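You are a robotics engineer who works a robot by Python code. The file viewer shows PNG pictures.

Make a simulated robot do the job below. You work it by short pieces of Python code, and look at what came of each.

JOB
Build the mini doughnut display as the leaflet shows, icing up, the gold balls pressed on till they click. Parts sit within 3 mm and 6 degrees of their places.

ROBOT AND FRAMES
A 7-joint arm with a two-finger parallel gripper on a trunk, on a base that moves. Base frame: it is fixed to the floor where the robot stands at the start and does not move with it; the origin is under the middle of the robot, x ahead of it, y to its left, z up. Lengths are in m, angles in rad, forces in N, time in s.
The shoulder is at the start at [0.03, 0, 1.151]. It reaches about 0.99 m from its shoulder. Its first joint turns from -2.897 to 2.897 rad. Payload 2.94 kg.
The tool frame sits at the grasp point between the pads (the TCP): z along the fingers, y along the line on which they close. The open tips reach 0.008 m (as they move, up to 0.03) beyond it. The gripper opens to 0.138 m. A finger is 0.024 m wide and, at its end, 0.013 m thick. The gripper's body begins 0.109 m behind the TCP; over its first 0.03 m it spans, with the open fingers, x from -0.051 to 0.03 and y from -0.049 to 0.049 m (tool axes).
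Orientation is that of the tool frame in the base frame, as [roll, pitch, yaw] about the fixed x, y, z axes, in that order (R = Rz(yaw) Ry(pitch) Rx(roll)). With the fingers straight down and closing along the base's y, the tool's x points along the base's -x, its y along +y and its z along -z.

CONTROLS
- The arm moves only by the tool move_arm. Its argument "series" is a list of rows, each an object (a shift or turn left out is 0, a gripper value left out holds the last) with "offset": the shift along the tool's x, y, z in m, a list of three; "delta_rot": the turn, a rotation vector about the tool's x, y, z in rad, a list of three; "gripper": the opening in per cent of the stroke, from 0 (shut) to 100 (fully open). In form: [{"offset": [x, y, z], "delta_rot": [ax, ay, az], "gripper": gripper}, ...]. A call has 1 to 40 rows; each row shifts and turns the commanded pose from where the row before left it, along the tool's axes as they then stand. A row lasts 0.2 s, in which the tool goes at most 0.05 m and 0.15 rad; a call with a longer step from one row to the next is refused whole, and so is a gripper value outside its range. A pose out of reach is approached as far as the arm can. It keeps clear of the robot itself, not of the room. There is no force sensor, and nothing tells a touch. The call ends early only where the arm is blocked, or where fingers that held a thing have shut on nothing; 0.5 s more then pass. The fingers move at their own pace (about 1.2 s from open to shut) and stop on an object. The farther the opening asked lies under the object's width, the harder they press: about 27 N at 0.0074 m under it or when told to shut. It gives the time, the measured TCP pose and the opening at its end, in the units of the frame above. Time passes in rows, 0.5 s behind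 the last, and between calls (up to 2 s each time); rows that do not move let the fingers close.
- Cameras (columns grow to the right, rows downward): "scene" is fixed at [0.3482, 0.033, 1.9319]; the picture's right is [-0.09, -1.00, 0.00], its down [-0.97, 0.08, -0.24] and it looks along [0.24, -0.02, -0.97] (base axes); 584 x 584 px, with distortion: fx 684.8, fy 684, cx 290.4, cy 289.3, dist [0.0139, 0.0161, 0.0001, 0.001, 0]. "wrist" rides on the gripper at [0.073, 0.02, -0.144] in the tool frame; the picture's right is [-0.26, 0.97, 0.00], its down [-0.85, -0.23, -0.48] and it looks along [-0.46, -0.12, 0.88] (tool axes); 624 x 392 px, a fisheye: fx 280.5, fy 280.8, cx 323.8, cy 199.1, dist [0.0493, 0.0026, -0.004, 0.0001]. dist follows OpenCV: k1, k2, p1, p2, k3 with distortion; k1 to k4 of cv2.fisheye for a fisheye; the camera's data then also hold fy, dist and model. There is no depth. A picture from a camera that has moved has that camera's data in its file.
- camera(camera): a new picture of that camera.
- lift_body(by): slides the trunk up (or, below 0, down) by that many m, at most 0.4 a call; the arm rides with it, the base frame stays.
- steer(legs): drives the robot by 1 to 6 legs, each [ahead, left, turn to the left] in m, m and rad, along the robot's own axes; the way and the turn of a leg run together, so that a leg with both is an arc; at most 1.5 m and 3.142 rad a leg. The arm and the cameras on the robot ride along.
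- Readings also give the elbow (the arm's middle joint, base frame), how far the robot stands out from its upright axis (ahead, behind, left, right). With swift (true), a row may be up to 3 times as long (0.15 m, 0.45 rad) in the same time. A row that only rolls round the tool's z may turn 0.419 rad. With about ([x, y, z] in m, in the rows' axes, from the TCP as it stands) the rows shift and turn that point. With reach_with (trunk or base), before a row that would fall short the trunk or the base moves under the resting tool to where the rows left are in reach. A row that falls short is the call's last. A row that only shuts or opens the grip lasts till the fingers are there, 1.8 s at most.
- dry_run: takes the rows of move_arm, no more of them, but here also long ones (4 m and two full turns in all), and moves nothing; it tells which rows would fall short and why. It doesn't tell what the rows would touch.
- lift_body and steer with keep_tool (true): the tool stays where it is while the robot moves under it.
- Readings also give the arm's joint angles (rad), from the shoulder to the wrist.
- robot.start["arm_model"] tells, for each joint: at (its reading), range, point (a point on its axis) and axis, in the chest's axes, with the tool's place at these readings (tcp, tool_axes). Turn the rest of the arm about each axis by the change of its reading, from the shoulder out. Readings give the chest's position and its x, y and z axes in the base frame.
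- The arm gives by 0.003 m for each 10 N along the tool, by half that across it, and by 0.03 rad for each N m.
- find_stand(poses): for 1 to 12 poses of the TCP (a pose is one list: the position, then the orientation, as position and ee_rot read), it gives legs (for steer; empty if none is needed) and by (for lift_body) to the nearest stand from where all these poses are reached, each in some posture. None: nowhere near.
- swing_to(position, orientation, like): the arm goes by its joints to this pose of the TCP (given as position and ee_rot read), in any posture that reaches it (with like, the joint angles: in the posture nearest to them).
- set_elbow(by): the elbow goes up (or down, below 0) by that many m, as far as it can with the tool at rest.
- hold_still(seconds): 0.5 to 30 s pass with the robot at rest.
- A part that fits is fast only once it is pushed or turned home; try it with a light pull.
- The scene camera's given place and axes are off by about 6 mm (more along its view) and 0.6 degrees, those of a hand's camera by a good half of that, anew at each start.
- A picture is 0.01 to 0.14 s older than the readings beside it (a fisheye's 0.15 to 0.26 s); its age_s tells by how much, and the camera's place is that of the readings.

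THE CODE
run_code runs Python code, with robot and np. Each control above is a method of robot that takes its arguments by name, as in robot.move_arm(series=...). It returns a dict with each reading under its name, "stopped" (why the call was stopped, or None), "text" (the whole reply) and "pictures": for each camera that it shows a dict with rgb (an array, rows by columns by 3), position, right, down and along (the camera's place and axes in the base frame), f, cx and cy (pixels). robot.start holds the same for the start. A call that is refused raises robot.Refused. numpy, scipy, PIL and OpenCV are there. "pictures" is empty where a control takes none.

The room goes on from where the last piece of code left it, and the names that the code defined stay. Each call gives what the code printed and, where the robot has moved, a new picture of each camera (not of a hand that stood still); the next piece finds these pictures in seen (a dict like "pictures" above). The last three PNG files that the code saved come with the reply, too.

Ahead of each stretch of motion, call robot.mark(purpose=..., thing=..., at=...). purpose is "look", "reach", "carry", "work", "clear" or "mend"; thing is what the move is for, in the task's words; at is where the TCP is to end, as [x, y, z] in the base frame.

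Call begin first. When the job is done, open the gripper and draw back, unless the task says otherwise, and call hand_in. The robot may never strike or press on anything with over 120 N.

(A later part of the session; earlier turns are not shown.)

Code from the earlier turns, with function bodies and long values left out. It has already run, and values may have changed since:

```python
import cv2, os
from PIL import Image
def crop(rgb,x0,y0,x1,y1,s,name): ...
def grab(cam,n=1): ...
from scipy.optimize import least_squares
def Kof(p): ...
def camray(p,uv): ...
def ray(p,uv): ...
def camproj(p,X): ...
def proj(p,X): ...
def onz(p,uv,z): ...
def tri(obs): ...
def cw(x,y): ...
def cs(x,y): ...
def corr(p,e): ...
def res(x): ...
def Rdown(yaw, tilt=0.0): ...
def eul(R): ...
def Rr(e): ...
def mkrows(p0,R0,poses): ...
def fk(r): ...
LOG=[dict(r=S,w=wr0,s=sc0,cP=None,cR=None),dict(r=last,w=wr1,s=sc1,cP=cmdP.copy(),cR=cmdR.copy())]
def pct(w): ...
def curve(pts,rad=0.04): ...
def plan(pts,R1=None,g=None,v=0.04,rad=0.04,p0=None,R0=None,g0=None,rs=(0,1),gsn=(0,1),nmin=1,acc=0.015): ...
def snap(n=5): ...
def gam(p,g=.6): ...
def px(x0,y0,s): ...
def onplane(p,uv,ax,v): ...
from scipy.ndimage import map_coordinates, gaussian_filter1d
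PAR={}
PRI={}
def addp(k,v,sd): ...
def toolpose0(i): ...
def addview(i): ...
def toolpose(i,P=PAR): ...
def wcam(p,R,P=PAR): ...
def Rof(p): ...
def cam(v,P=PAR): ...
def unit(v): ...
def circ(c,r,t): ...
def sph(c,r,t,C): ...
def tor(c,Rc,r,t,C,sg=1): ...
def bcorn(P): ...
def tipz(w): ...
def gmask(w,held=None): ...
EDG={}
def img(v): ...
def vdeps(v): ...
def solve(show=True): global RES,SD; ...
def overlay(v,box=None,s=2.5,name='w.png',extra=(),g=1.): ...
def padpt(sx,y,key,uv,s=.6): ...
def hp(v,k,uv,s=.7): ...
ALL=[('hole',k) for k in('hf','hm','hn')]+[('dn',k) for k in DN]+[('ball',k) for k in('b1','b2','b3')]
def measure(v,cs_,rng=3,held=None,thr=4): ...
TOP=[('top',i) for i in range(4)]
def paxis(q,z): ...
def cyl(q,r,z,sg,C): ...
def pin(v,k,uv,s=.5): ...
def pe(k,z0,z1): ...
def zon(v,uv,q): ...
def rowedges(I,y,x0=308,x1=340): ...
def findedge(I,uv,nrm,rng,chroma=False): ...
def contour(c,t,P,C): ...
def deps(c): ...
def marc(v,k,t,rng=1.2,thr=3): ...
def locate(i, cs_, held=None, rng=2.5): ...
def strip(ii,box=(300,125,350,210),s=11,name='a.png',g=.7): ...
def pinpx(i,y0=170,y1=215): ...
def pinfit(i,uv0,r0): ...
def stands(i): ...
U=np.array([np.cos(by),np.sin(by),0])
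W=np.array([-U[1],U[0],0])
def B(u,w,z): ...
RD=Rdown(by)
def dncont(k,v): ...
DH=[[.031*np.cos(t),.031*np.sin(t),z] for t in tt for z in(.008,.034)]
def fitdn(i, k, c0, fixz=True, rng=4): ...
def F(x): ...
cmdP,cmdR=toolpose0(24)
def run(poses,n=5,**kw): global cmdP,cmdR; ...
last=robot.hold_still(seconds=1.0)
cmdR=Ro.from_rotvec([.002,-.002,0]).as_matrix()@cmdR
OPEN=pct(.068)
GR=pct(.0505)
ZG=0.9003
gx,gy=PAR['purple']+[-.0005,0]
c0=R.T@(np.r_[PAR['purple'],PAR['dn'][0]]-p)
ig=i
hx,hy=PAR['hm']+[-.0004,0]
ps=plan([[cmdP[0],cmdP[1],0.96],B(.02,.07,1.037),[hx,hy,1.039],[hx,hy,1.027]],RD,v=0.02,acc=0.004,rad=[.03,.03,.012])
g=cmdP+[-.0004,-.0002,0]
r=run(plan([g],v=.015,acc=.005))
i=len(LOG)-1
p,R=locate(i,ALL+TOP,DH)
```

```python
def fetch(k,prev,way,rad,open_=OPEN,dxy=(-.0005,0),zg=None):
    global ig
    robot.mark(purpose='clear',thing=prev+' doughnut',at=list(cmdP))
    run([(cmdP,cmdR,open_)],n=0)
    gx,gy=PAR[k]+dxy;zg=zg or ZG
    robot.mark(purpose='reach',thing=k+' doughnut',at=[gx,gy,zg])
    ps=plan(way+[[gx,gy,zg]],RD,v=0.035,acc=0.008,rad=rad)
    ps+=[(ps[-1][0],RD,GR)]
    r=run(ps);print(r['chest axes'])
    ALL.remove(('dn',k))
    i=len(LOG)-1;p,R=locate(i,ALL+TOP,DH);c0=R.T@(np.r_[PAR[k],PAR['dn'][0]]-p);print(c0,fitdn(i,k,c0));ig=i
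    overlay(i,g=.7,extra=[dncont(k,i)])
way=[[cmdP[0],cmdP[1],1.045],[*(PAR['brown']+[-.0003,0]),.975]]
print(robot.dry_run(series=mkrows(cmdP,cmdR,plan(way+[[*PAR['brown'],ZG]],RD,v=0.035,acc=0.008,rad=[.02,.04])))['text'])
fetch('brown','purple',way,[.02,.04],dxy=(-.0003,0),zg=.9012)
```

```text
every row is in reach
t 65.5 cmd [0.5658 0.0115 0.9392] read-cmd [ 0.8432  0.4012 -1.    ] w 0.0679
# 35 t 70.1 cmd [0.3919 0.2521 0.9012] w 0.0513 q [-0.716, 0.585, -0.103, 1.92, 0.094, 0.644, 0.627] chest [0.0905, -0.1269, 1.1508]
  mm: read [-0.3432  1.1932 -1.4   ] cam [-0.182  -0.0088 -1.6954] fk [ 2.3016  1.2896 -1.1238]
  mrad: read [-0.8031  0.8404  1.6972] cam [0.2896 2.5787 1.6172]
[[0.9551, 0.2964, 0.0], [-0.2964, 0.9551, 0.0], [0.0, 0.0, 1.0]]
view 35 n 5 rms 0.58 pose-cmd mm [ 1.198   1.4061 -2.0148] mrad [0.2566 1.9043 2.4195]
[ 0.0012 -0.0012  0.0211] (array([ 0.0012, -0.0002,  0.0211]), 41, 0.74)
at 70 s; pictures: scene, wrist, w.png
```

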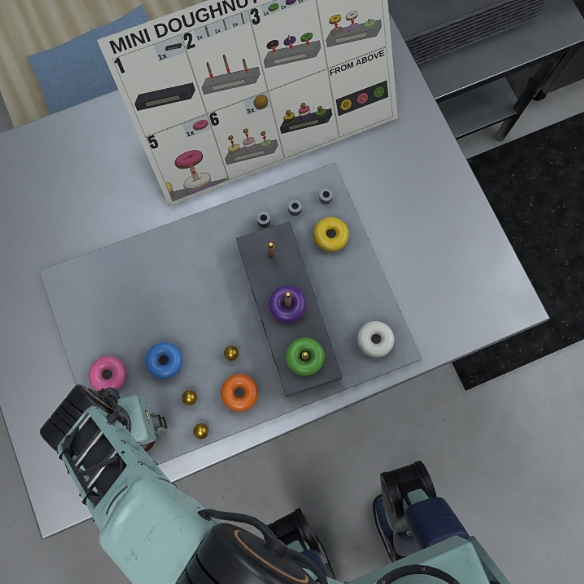

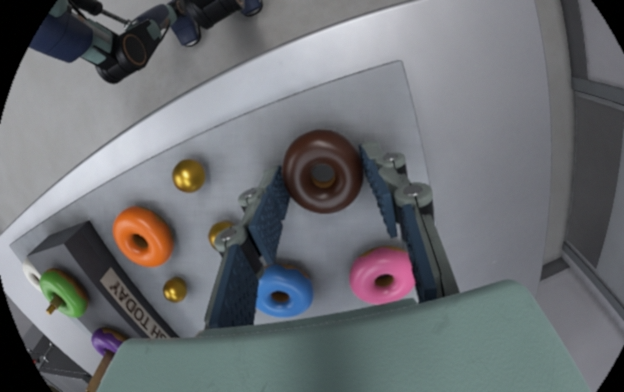

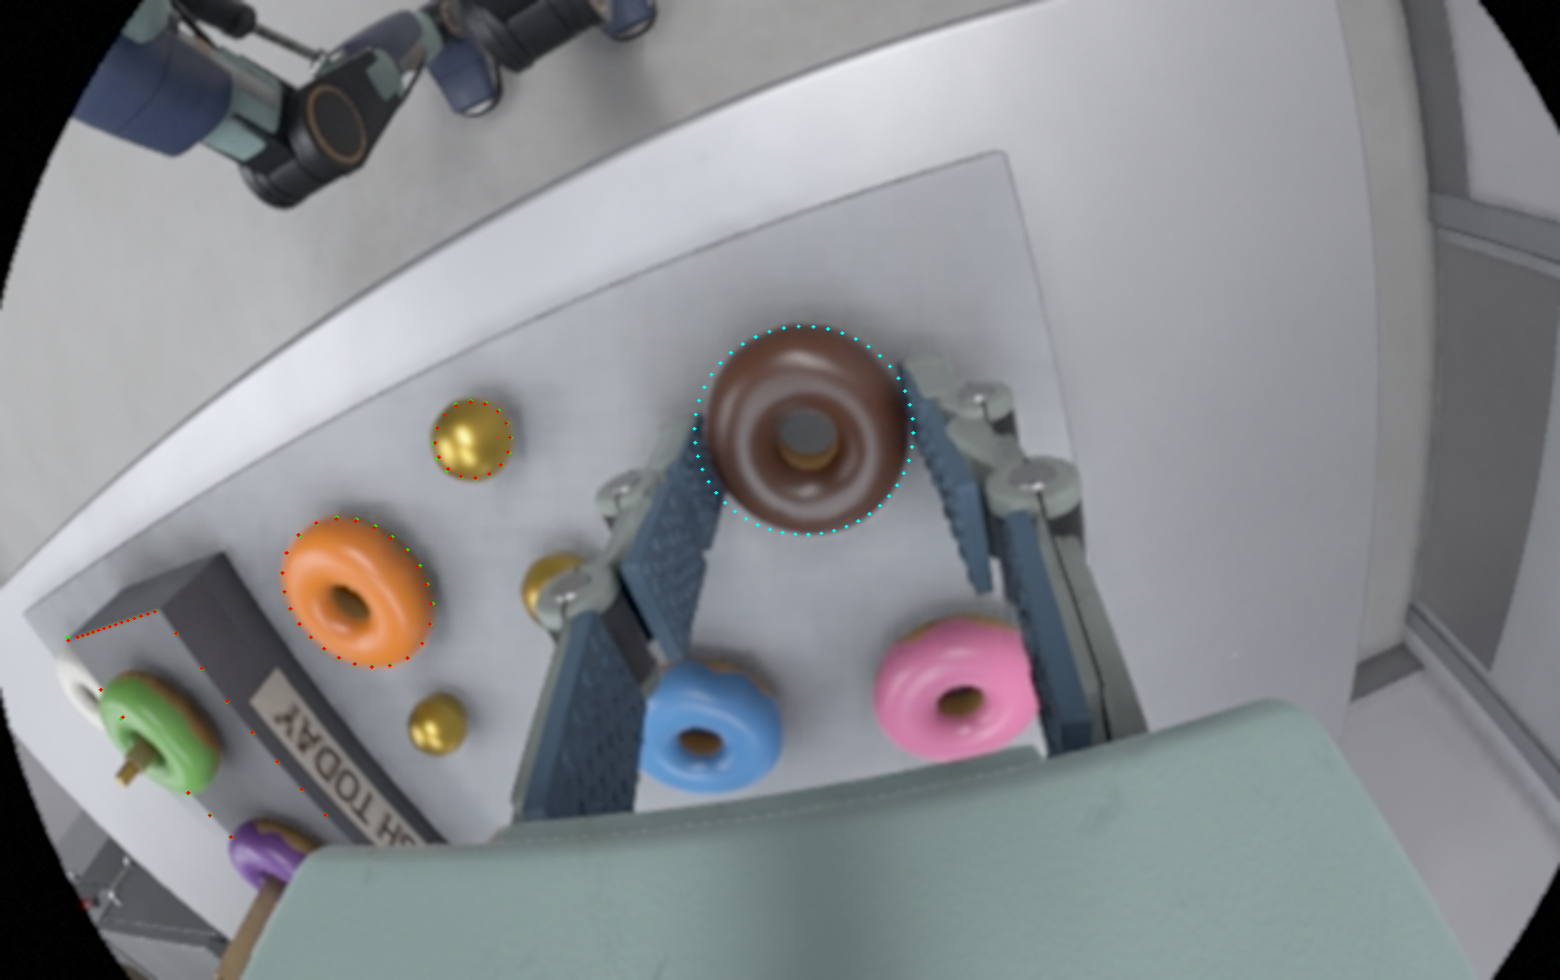

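```python
PT={'hn':.946,'hm':.990,'hf':.968}
def over(k,h,way,rad,cx):
    hx,hy=PAR[h]-(RD@[cx,0,0])[:2]+[-.0005,-.0002];z=PT[h]+.037
    robot.mark(purpose='carry',thing=k+' doughnut',at=[hx,hy,z])
    ps=plan(way+[[hx,hy,z+.012],[hx,hy,z]],RD,v=0.022,acc=0.004,rad=rad+[.012])
    r=run(ps)
    i=len(LOG)-1;p,R=locate(i,ALL+TOP,DH);e=R.T@(np.r_[PAR[h],PT[h]]-p);print('post in tool',e,fitdn(i,k,[cx,0,.021]))
    strip([ig,i],(255,105,395,235),5);return e
def lower(k,h,z,dxy):
    g=cmdP+[*dxy,0];g[2]=z
    robot.mark(purpose='carry',thing=k+' doughnut',at=list(g))
    r=run(plan([g],v=.015,acc=.005));print(r['chest axes'])
    i=len(LOG)-1;p,R=locate(i,ALL+TOP,DH);print('post in tool',R.T@(np.r_[PAR[h],.906]-p),fitdn(i,k,[0,0,.021]))
    strip([i-1,i],(255,105,395,255),5)
over('brown','hf',[[cmdP[0],cmdP[1],0.955],B(.06,.08,1.015)],[.03,.05],.0012)
```

```text
# 36 t 75.4 cmd [0.6501 0.031  1.005 ] w 0.0508 q [-0.098, 0.62, -0.18, 1.492, 0.119, 1.044, -0.037] chest [0.0904, -0.1269, 1.1508]
  mm: read [ 0.6363  1.0204 -0.1   ] cam [ 0.6151  0.6716 -0.0873] fk [ 1.1452  1.1487 -0.3958]
  mrad: read [-0.8031  0.8404  1.6972] cam [0.5449 2.4614 1.8335]
view 36 n 3 rms 0.27 pose-cmd mm [ 0.4199  0.775  -0.6479] mrad [-0.0383  1.7058  1.7311]
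post in tool [ 0.0012 -0.0006  0.0364] (array([0.0013, 0.0002, 0.021 ]), 38, 0.74)
at 75 s; pictures: scene, wrist, a.png
```

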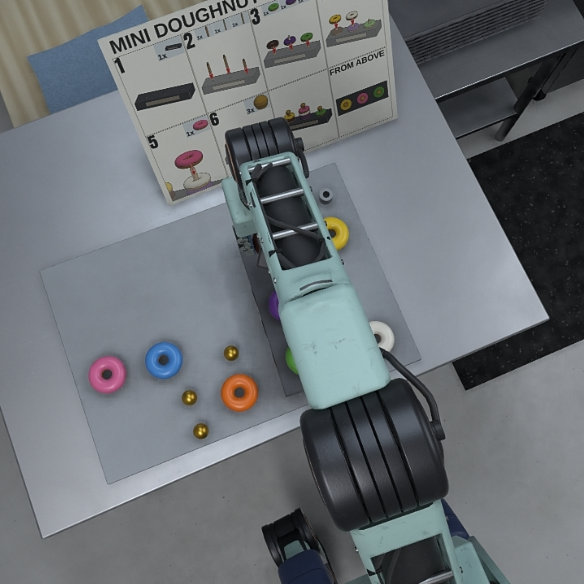

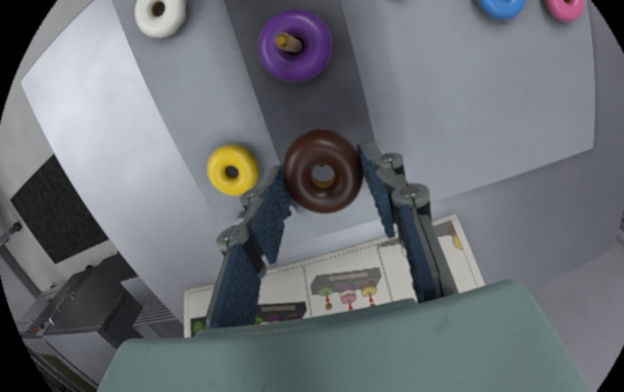

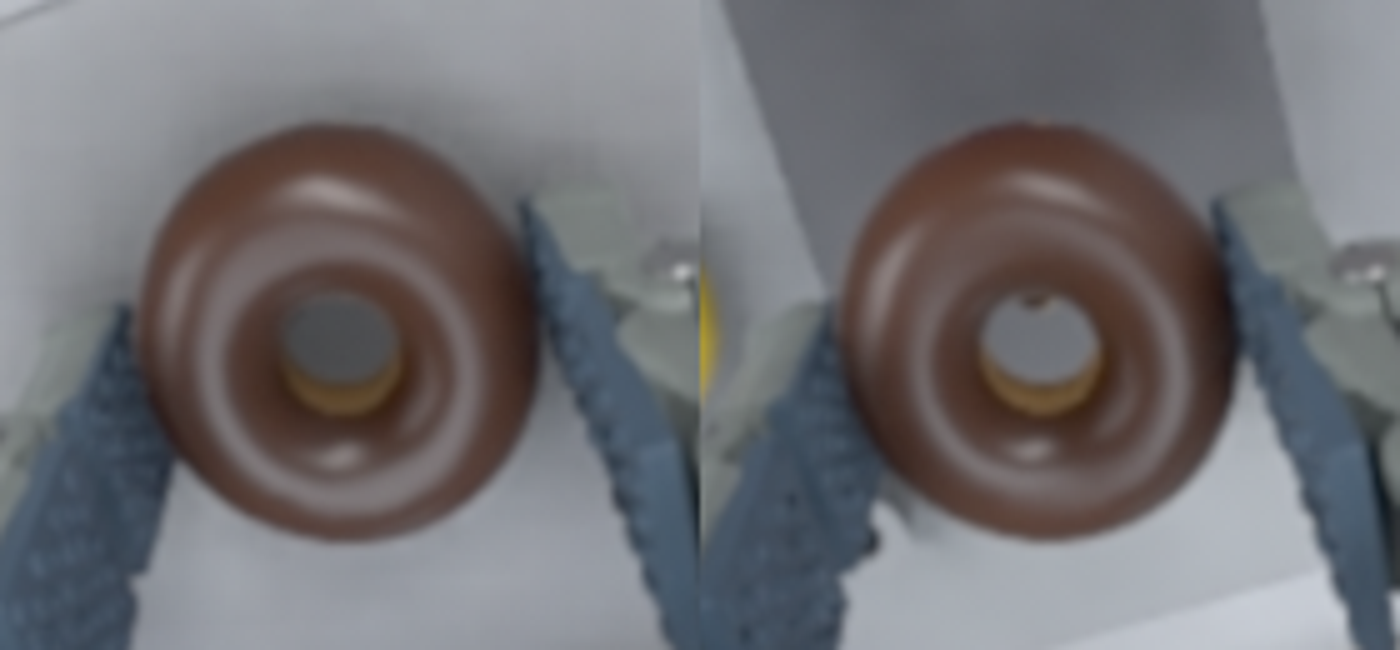

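```python
lower('brown','hf',0.9396,(-.0001,-.0011))
```

```text
# 37 t 77.0 cmd [0.65   0.0299 0.9396] w 0.0508 q [-0.086, 0.709, -0.164, 1.543, 0.133, 0.904, -0.051] chest [0.0905, -0.1268, 1.1508]
  mm: read [ 0.9363  0.3204 -0.5   ] cam [1.4589 0.0594 0.8358] fk [ 1.3828  1.0121 -0.2683]
  mrad: read [-0.8031  0.8404  1.6972] cam [-0.2366  2.185   3.1645]
[[0.9551, 0.2964, 0.0], [-0.2964, 0.9551, 0.0], [-0.0001, 0.0, 1.0]]
view 37 n 3 rms 0.47 pose-cmd mm [1.0957 0.2967 1.5191] mrad [-0.6766  1.6738  2.3867]
post in tool [0.0014 0.0011 0.0351] (array([ 0.0017, -0.0003,  0.021 ]), 38, 0.71)
at 77 s; pictures: scene, wrist, a.png
```

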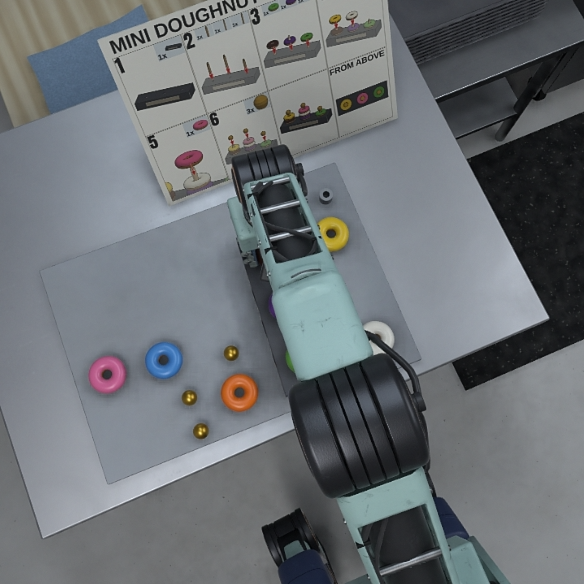

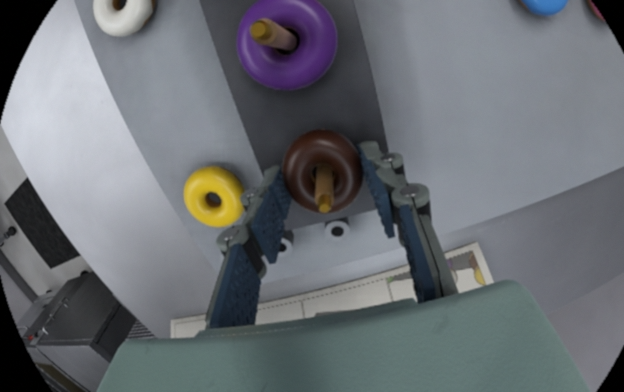

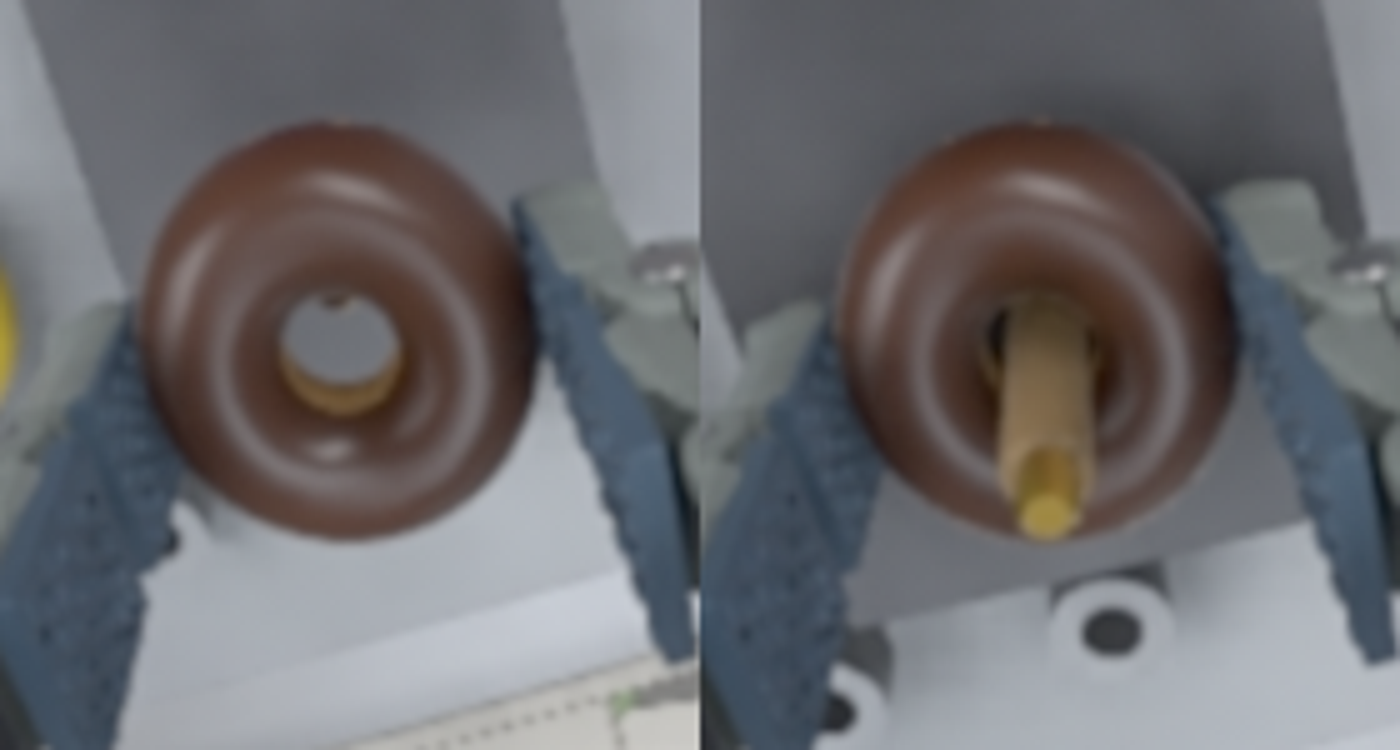

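```python
d=np.array([-.0006,-.0003])
fetch('yellow','brown',[[cmdP[0],cmdP[1],1.024],[*(PAR['yellow']+d),1.005]],[.018,.03],open_=pct(.066),dxy=d,zg=.9003)
```

```text
t 77.8 cmd [0.65   0.0299 0.9396] read-cmd [ 0.4363 -0.0796 -0.8   ] w 0.0657
# 38 t 81.2 cmd [ 0.6851 -0.0692  0.9003] w 0.052 q [0.089, 0.815, -0.185, 1.478, 0.175, 0.867, -0.257] chest [0.0893, -0.1275, 1.151]
  mm: read [ 1.9389  1.8615 -0.6   ] cam [-0.1967  1.4942 -1.3925] fk [ 0.6621  1.0595 -0.2223]
  mrad: read [-2.2289  2.5629  1.6992] cam [-0.4513  2.569   2.1674]
[[0.9551, 0.2964, 0.0], [-0.2964, 0.9551, 0.0], [0.0, 0.0, 1.0]]
view 38 n 3 rms 0.48 pose-cmd mm [ 0.6925  0.6709 -0.8943] mrad [-1.1021  2.6258  2.1416]
[ 0.0001 -0.0003  0.0214] (array([ 0.0003, -0.0003,  0.0214]), 44, 0.56)
at 81 s; pictures: scene, wrist, w.png
```

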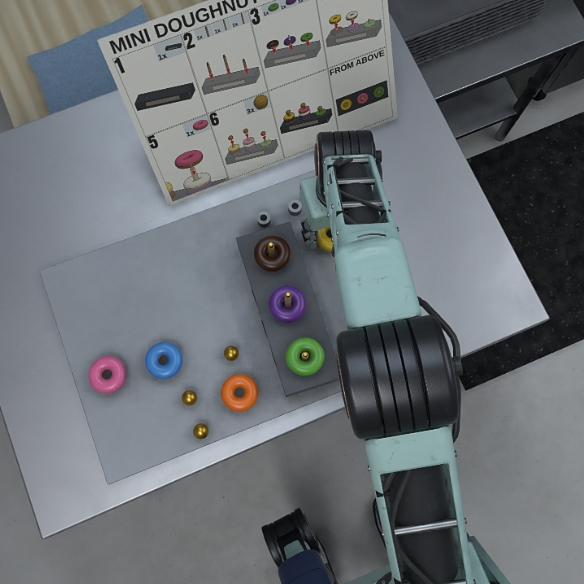

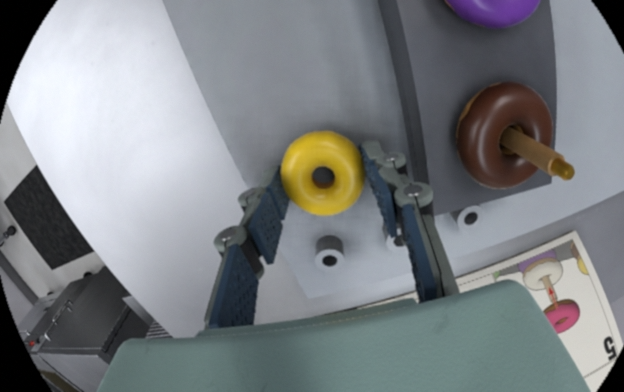

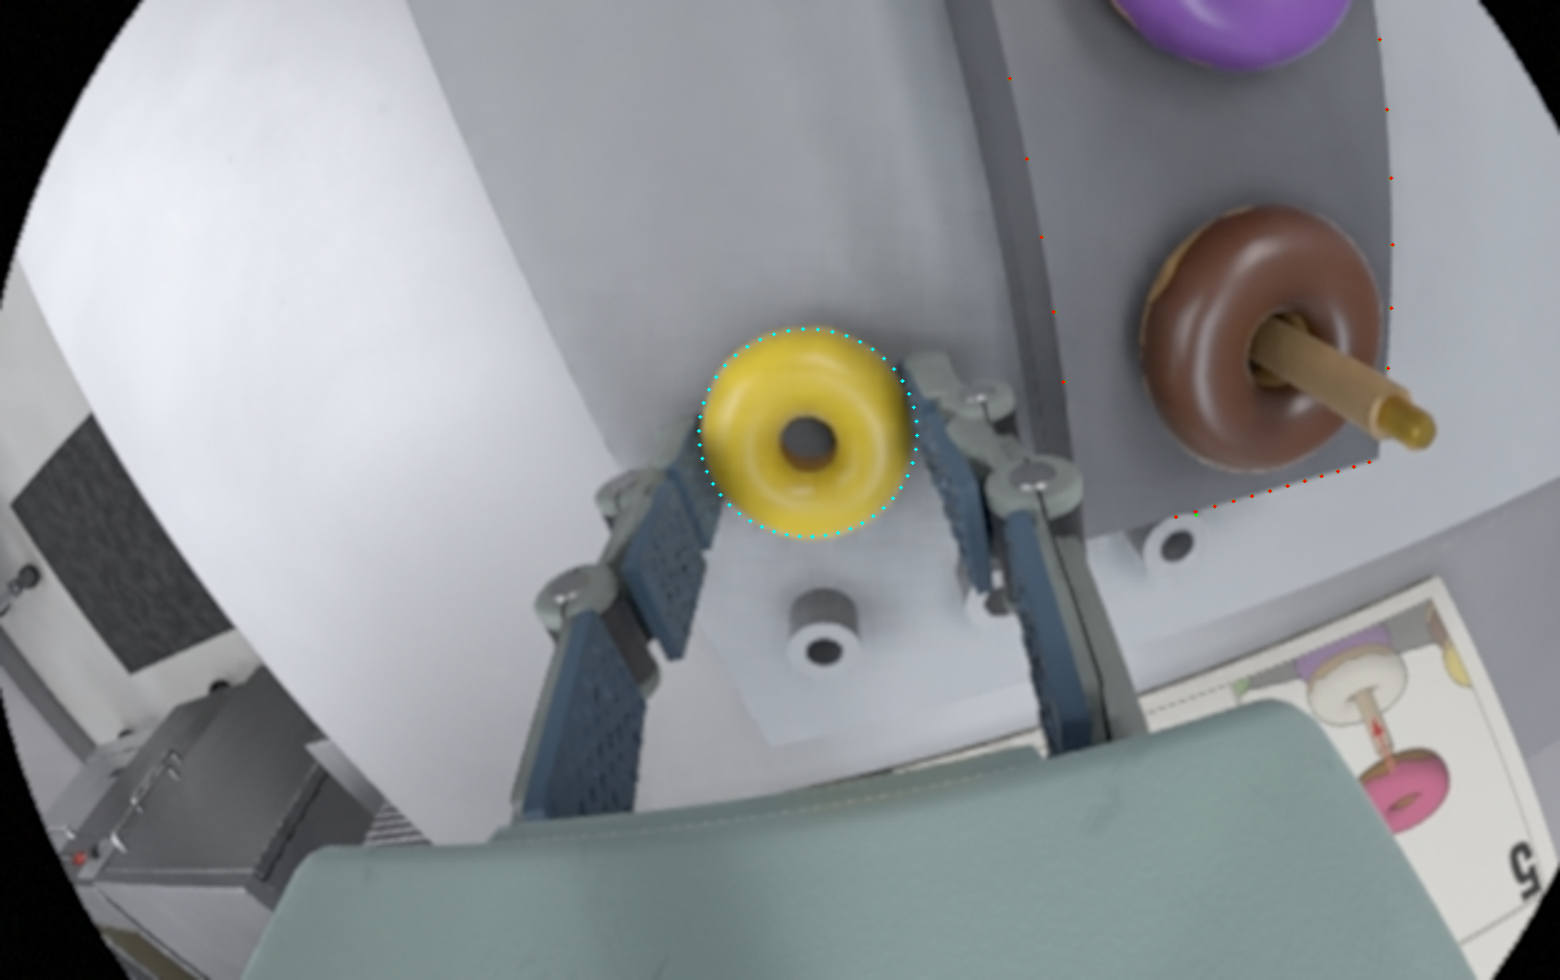

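```python
e_=over('yellow','hf',[[cmdP[0],cmdP[1],0.975],B(.093,-.07,1.017)],[.025,.025],.0003)
if np.hypot(e_[0]-.0003,e_[1])<.0013 and last['gripper_width']>.0509:
    dd=cmdR@[e_[0]-.0003,e_[1],0]
    lower('yellow','hf',0.9612,dd[:2]*.7+[-.0002,0])
```

```text
STOPPED stopped in row 5: the held thing left the tool; the commanded pose is now the measured one time: 82.5
position: [0.6847, -0.0685, 0.9433]
ee_rot: [-3.14, -0.002, -2.912]
gripper_width: 0.0503
joint angles: [0.084, 0.744, -0.194, 1.468, 0.159, 0.946, -0.248]
elbow: [0.3816, -0.0658, 1.3922]
joints allow a turn about the tool's z of: [3.84, -3.491]
trunk travel left (down, up): [-0.371, 0.083]
robot x, y, heading: [0.0911, -0.1261, 0.297]
stands out: [0.639, 0.283, 0.283, 0.283]
chest position: [0.0893, -0.1276, 1.151]
chest axes: [[0.9551, 0.2964, 0.0], [-0.2964, 0.9551, 0.0001], [0.0, -0.0001, 1.0]]
stopped in row 5: the held thing left the tool; the commanded pose is now the measured one
# 39 t 82.5 cmd [0.6492 0.0308 1.005 ] w 0.0503 q [0.084, 0.744, -0.194, 1.468, 0.159, 0.946, -0.248] chest [0.0893, -0.1276, 1.151]
  mm: read [ 35.5132 -99.2771 -61.7   ] cam [ 36.4644 -97.481  -61.0457] fk [ 35.81   -99.846  -61.3904]
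  mrad: read [-2.0039  1.5878  2.6984] cam [0.5945 0.5811 2.3314]
Traceback (most recent call last):
  File "code52", line 2, in <module>
    e_=over('yellow','hf',[[cmdP[0],cmdP[1],0.975],B(.093,-.07,1.017)],[.025,.025],.0003)
  File "code49", line 7, in over
    r=run(ps)
  File "code39", line 11, in run
    cmdP=np.array(r['position']);cmdR=Rr(r['ee_rot']);raise RuntimeError('stopped')
                                                      ^^^^^^^^^^^^^^^^^^^^^^^^^^^^^
RuntimeError: stopped
at 83 s; pictures: scene, wrist
```

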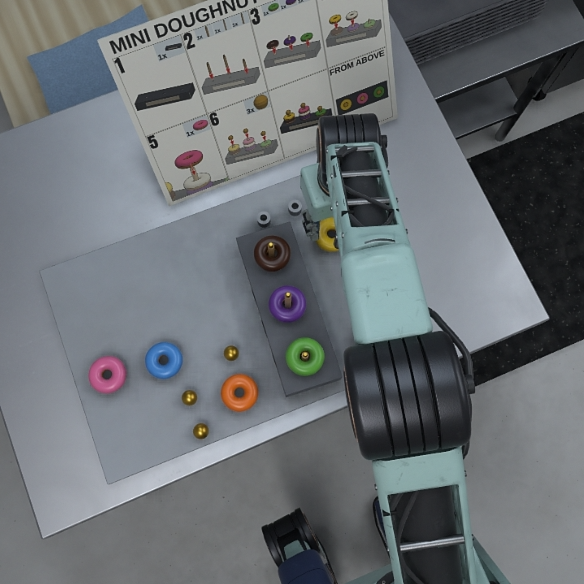

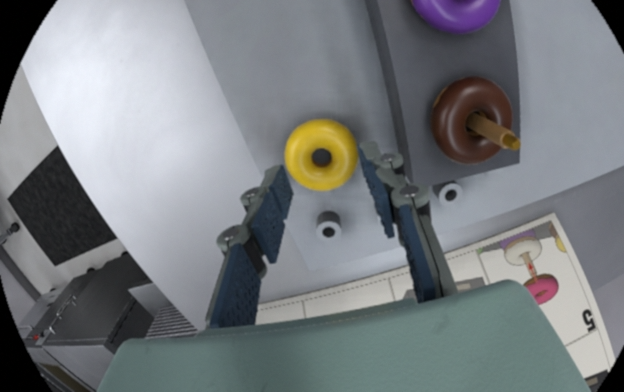

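```python
ii=[22,23,25,27,28,32,33,35,36,38,39]
A=np.vstack([gam(LOG[i]['w'],.6)[175:207,385:450] for i in ii]);A2=np.vstack([gam(LOG[i]['w'],.6)[158:190,240:305] for i in ii]);A3=np.vstack([gam(LOG[i]['w'],.6)[135:167,345:410] for i in ii])
im=np.array(Image.fromarray(np.hstack([A2,A3,A])).resize((195*5,len(A)*5),Image.BICUBIC))
for j,i in enumerate(ii): cv2.putText(im,'%d %.1f'%(i,LOG[i]['r']['gripper_width']*1e3),(5,j*160+25),0,.8,(255,0,0),2)
Image.fromarray(im).save('a.png')
def shift(i,j,box):
    a=img(i).mean(-1);b=img(j).mean(-1);yy,xx=np.mgrid[box[1]:box[3],box[0]:box[2]];T=a[yy,xx]
    def F(d):
        S_=map_coordinates(b,[yy+d[1],xx+d[0]],order=1);return ((S_-S_.mean())/S_.std()-(T-T.mean())/T.std()).ravel()
    best=min((np.sum(F([x,0])**2),x) for x in range(-28,29))[1]
    return least_squares(F,[best+.01,.01],diff_step=None).x
for j in ii: print(j,LOG[j]['r']['gripper_width'],LOG[j]['w']['age_s'],shift(25,j,(212,265,232,300)),shift(25,j,(394,200,420,240)))
strip([38,39],(255,105,395,235),5,'w.png')
```

```text
22 0.069 0.217 [-12.7025   0.1294] [22.5851 -3.9678]
23 0.0511 0.218 [-3.174  -0.1834] [ 6.0931 -1.0816]
25 0.0483 0.229 [-0.  0.] [ 0. -0.]
27 0.0522 0.204 [-3.2945  0.562 ] [ 6.079  -1.1016]
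28 0.0509 0.222 [-1.1992 -0.3838] [ 2.783 -0.462]
32 0.0518 0.227 [ 3.4478 -2.5358] [ 6.2868 -1.3138]
33 0.0514 0.228 [-1.817   0.6037] [ 3.5017 -0.8151]
35 0.0513 0.232 [-2.4724 -0.9741] [ 5.4827 -1.0866]
36 0.0508 0.218 [-0.6629 -1.866 ] [ 3.1659 -0.699 ]
38 0.052 0.204 [-2.9847  0.062 ] [ 5.4607 -1.255 ]
39 0.0503 0.205 [-1.1717 -0.2934] [ 3.0907 -0.4769]
at 83 s; pictures: a.png, w.png
```

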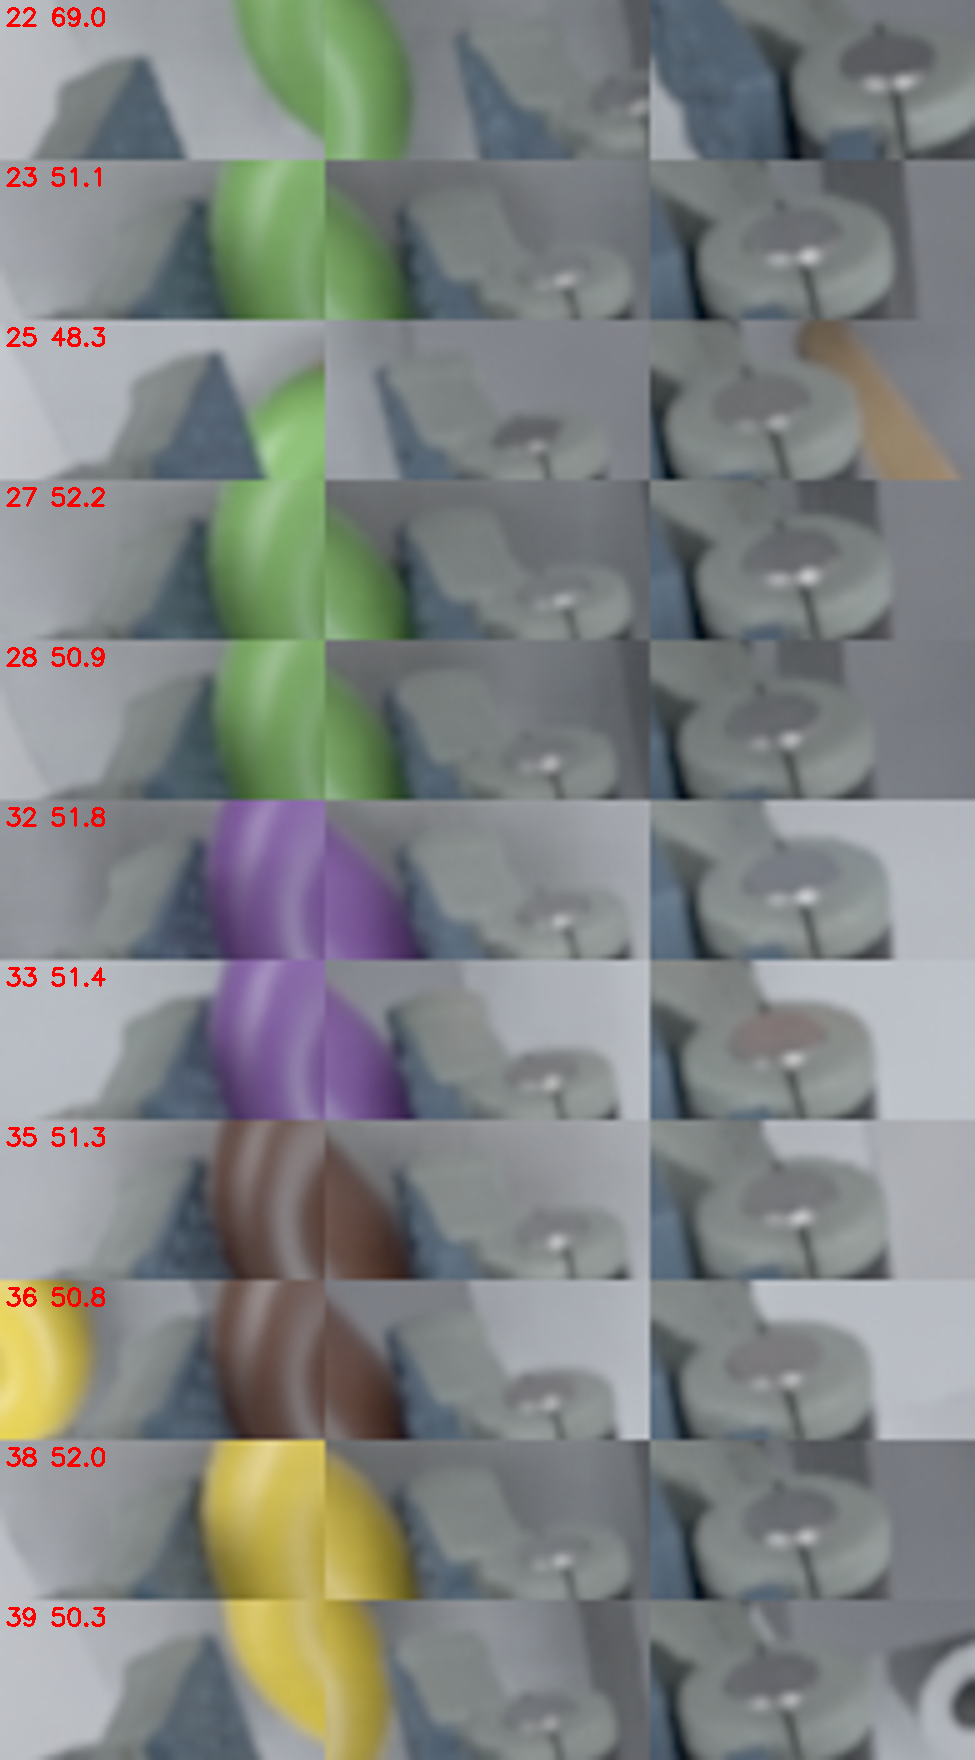

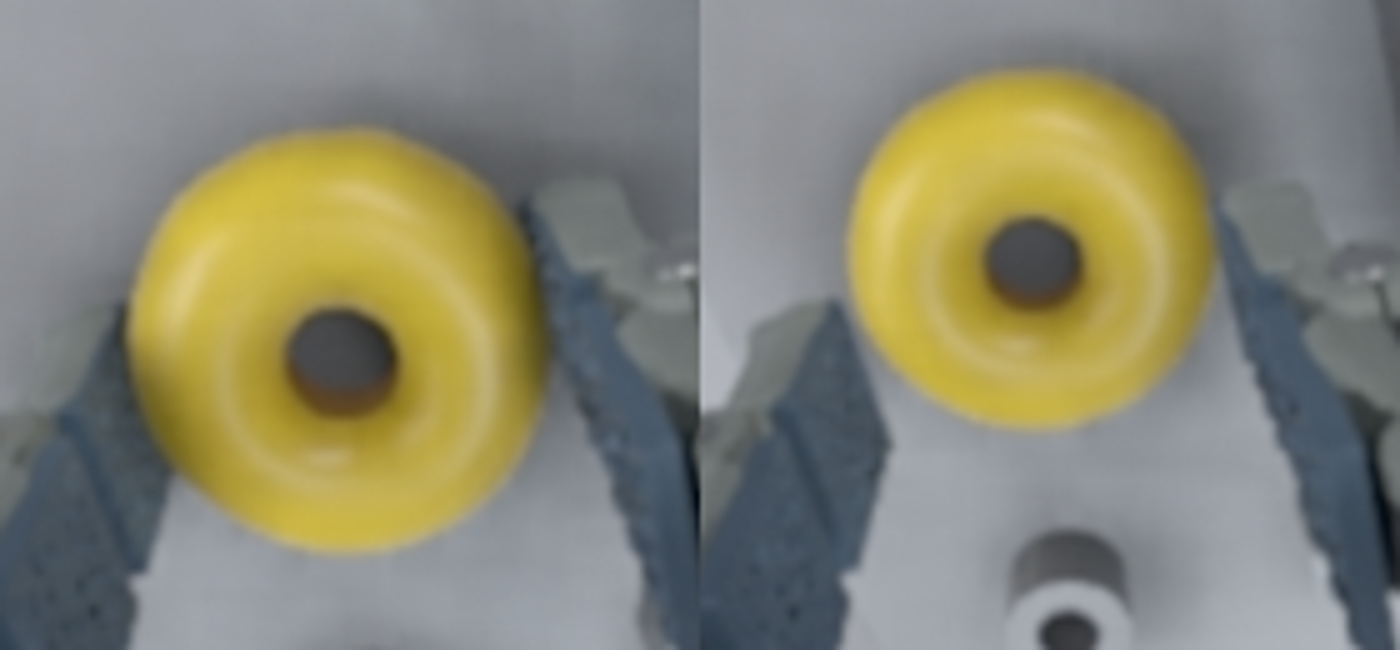

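```python
addview(39);PRI['v39'][1][:3]=[.002,.002,.02]
best=[]
for dz in np.arange(-.016,.001,.002):
    PAR['v39'][:]=0;PAR['v39'][2]=dz;measure(39,TOP+[('bot',1)],1.5);best.append((sum(len(e[0]) for k,e in EDG.items() if k[0]==39),dz))
print(best);PAR['v39'][2]=max(best)[1];p,R=locate(39,TOP+[('bot',1)]);stands(39);p,R=locate(39,TOP+[('bot',1)]);print(p)
c0=R.T@(np.r_[PAR['yellow'],PAR['dn'][0]]-p);print(c0,fitdn(39,'yellow',c0),fitdn(39,'yellow',c0,False))
overlay(39,(255,105,545,265),5,'a.png',g=.7,extra=[dncont('yellow',39)])
t49=np.linspace(0,6.283,49)
overlay(38,(420,60,600,210),7,'w.png',g=.6,extra=[tor(np.r_[PAR['hf']+[0,-.001],.918],.0173,.0111,t49,cam(38)['position']),paxis(np.r_[PAR['hf'],0,0],[.96,.968])])
overlay(32,(0,0,160,290),5,'base.png',g=.6,extra=[tor(np.r_[PAR['hn'],.918],.0173,.0111,t49,cam(32)['position']),paxis(np.r_[PAR['hn'],0,0],[.938,.946]),paxis(np.r_[PAR['hm'],0,0],[.906,.982,.99])])
```

```text
[(3, np.float64(-0.016)), (7, np.float64(-0.014)), (6, np.float64(-0.012)), (12, np.float64(-0.01)), (22, np.float64(-0.008)), (31, np.float64(-0.006)), (17, np.float64(-0.004)), (7, np.float64(-0.002)), (0, np.float64(0.0))]
view 39 n 4 rms 0.26 pose-cmd mm [ 35.2309 -99.2547 -66.2181] mrad [-0.5549  1.0607  2.6249]
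view 39 n 6 rms 0.33 pose-cmd mm [ 35.3802 -99.0301 -66.7415] mrad [-0.2239  1.3716  2.7588]
[ 0.6846 -0.0683  0.9383]
[-0.001  -0.0008  0.0602] (array([-0.0001, -0.002 ,  0.0602]), 55, 0.22) (array([ 0.0004, -0.0017,  0.0585]), 53, 0.2)
at 83 s; pictures: a.png, w.png, base.png
```

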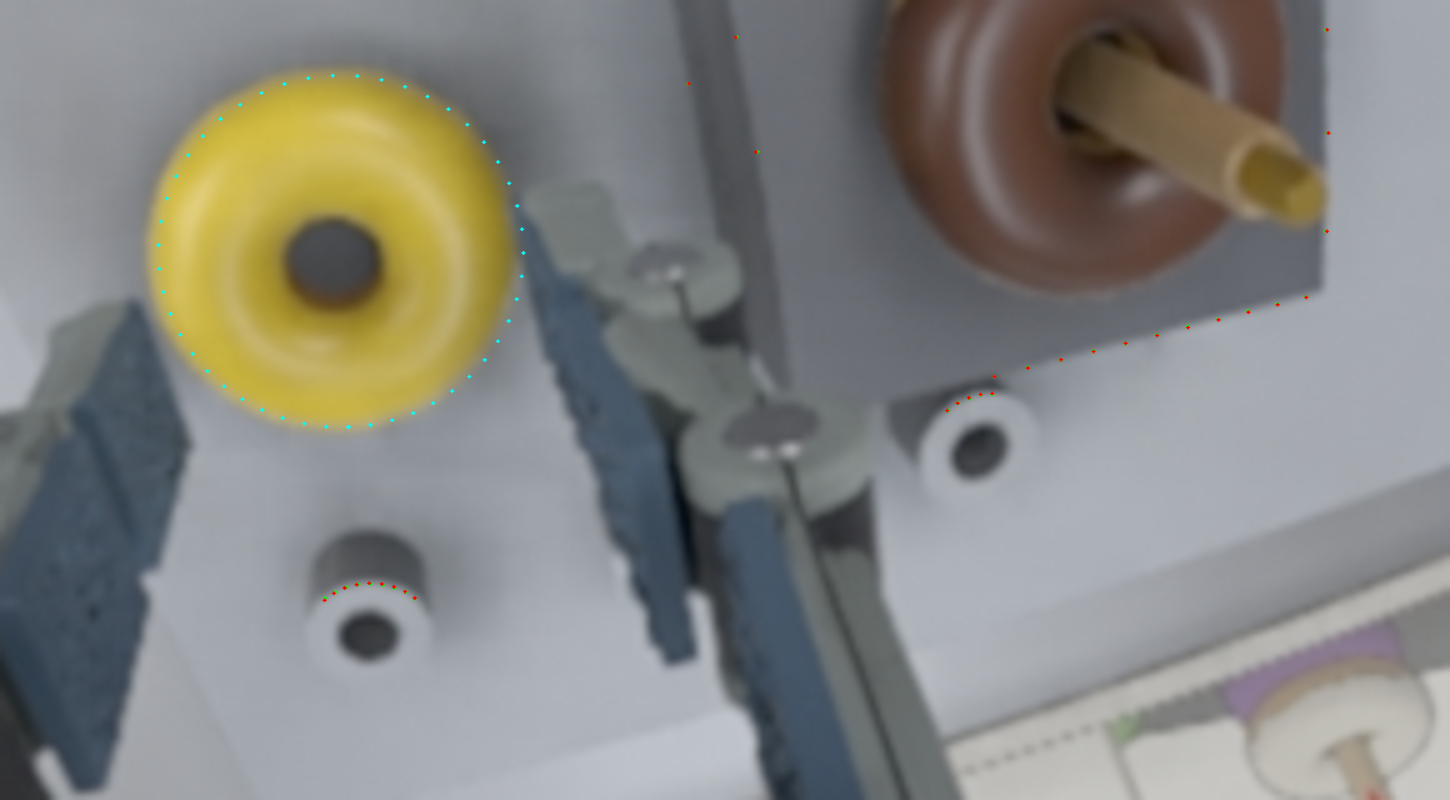

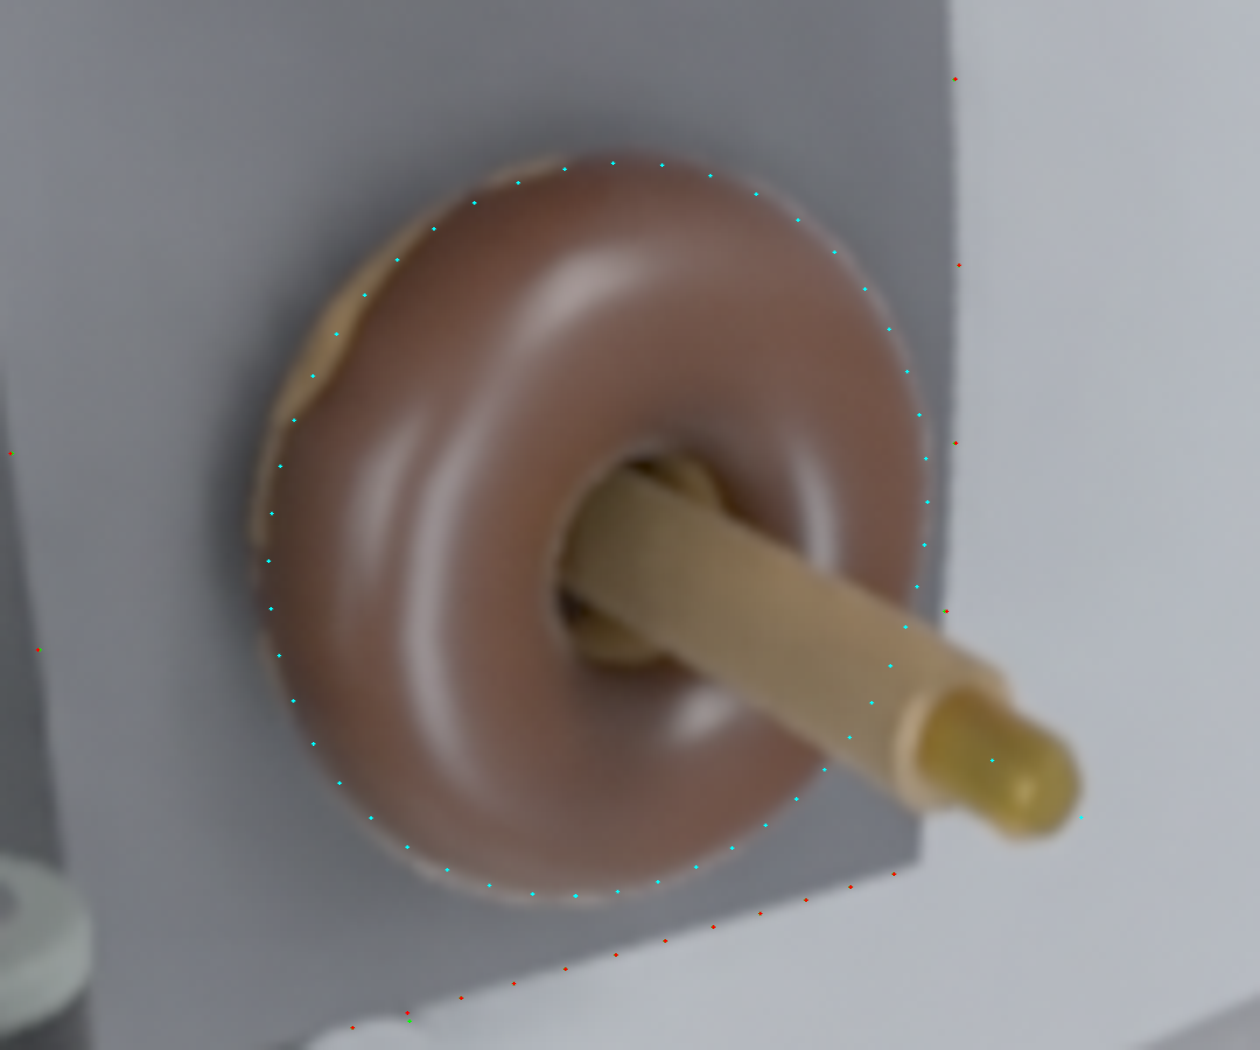

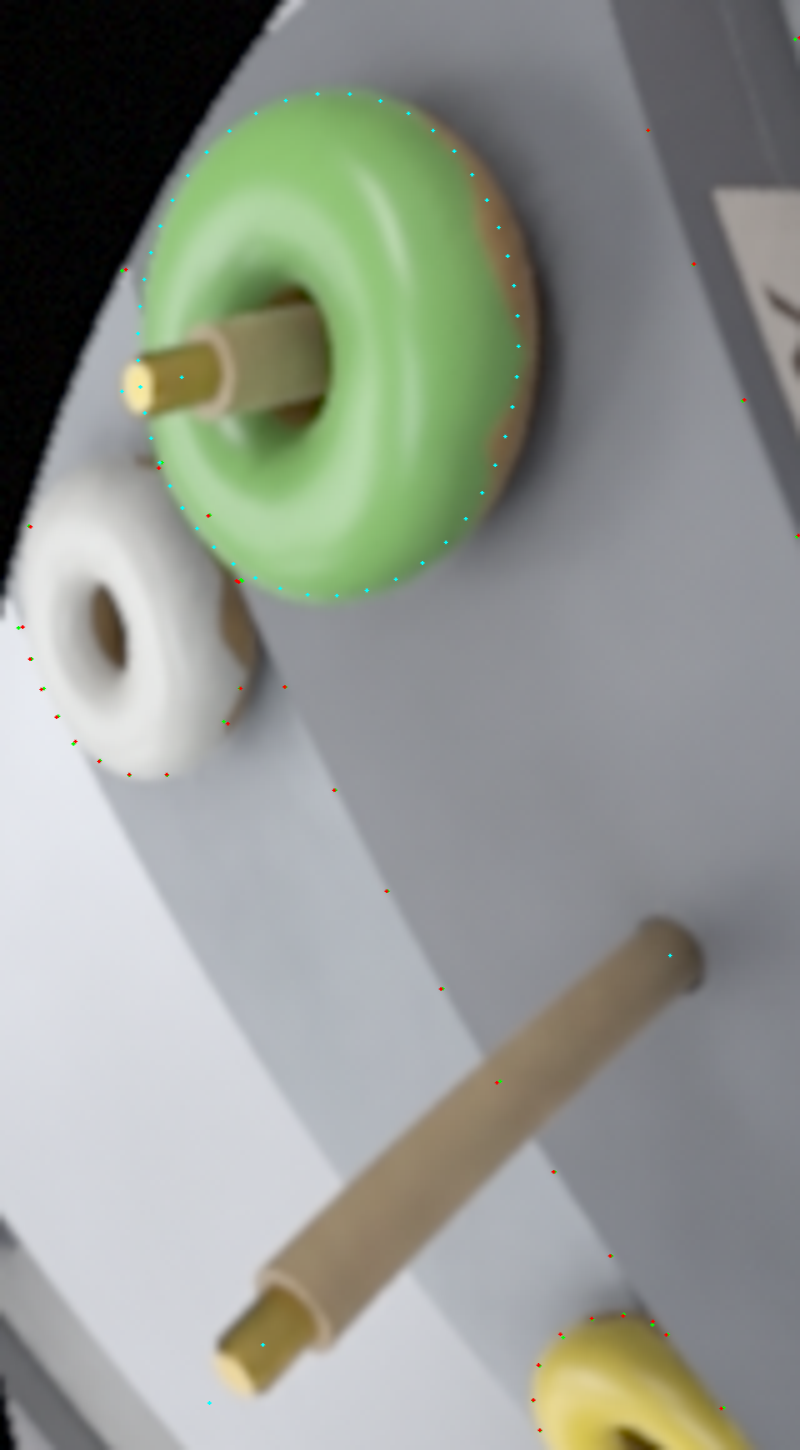

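```python
addp('yellow0',PAR['yellow'],.03)
for k in [k for k in EDG if k[1]==('dn','yellow')]: EDG[(k[0],('dn','yellow0'))]=EDG.pop(k)
PAR['yellow']=(p+R@[-0.0001,-0.002,0.0602])[:2];PRI['yellow']=(PAR['yellow'].copy(),np.array([.003,.003]))
PT={'hn':.946,'hm':.987,'hf':.9665}
cmdP,cmdR=toolpose0(39)
g=np.r_[PAR['yellow'],0.9015]
robot.mark(purpose='mend',thing='yellow doughnut',at=list(g))
r=run([(cmdP,cmdR,pct(.067))]+plan([g+[0,0,.022],g],RD,v=.015,acc=.006,rad=.008,rs=(0,.6)));print(r['chest axes'])
i=len(LOG)-1;p,R=locate(i,TOP+[('bot',1)],DH);stands(i);p,R=locate(i,TOP+[('bot',1)],DH);c0=R.T@(np.r_[PAR['yellow'],PAR['dn'][0]]-p);print(c0,fitdn(i,'yellow',c0),fitdn(i,'yellow',c0,False))
overlay(i,(225,110,445,280),6,'a.png',g=.55,extra=[dncont('yellow',i)])
```

```text
# 40 t 84.5 cmd [ 0.685  -0.0702  0.9015] w 0.0673 q [0.096, 0.808, -0.182, 1.484, 0.169, 0.866, -0.258] chest [0.0893, -0.1275, 1.151]
  mm: read [ 0.3629 -0.2086 -0.4   ] cam [ 0.5004 -0.1604 -1.5068] fk [-0.0504 -1.5503  0.6916]
  mrad: read [-2.2302  2.5618  2.6992] cam [0.0833 2.7381 1.3517]
[[0.9551, 0.2964, 0.0], [-0.2964, 0.9551, -0.0001], [0.0, 0.0001, 1.0]]
view 40 n 4 rms 0.75 pose-cmd mm [ 0.9824 -1.2596  1.1571] mrad [-0.0873  3.0001  2.1774]
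view 40 n 5 rms 0.72 pose-cmd mm [ 0.8988 -1.3391  1.3058] mrad [-0.1802  2.9509  2.0915]
[0.0005 0.0015 0.0248] (array([0.0002, 0.0019, 0.0248]), 69, 0.32) (array([0.0008, 0.0021, 0.0232]), 67, 0.3)
at 84 s; pictures: scene, wrist, a.png
```

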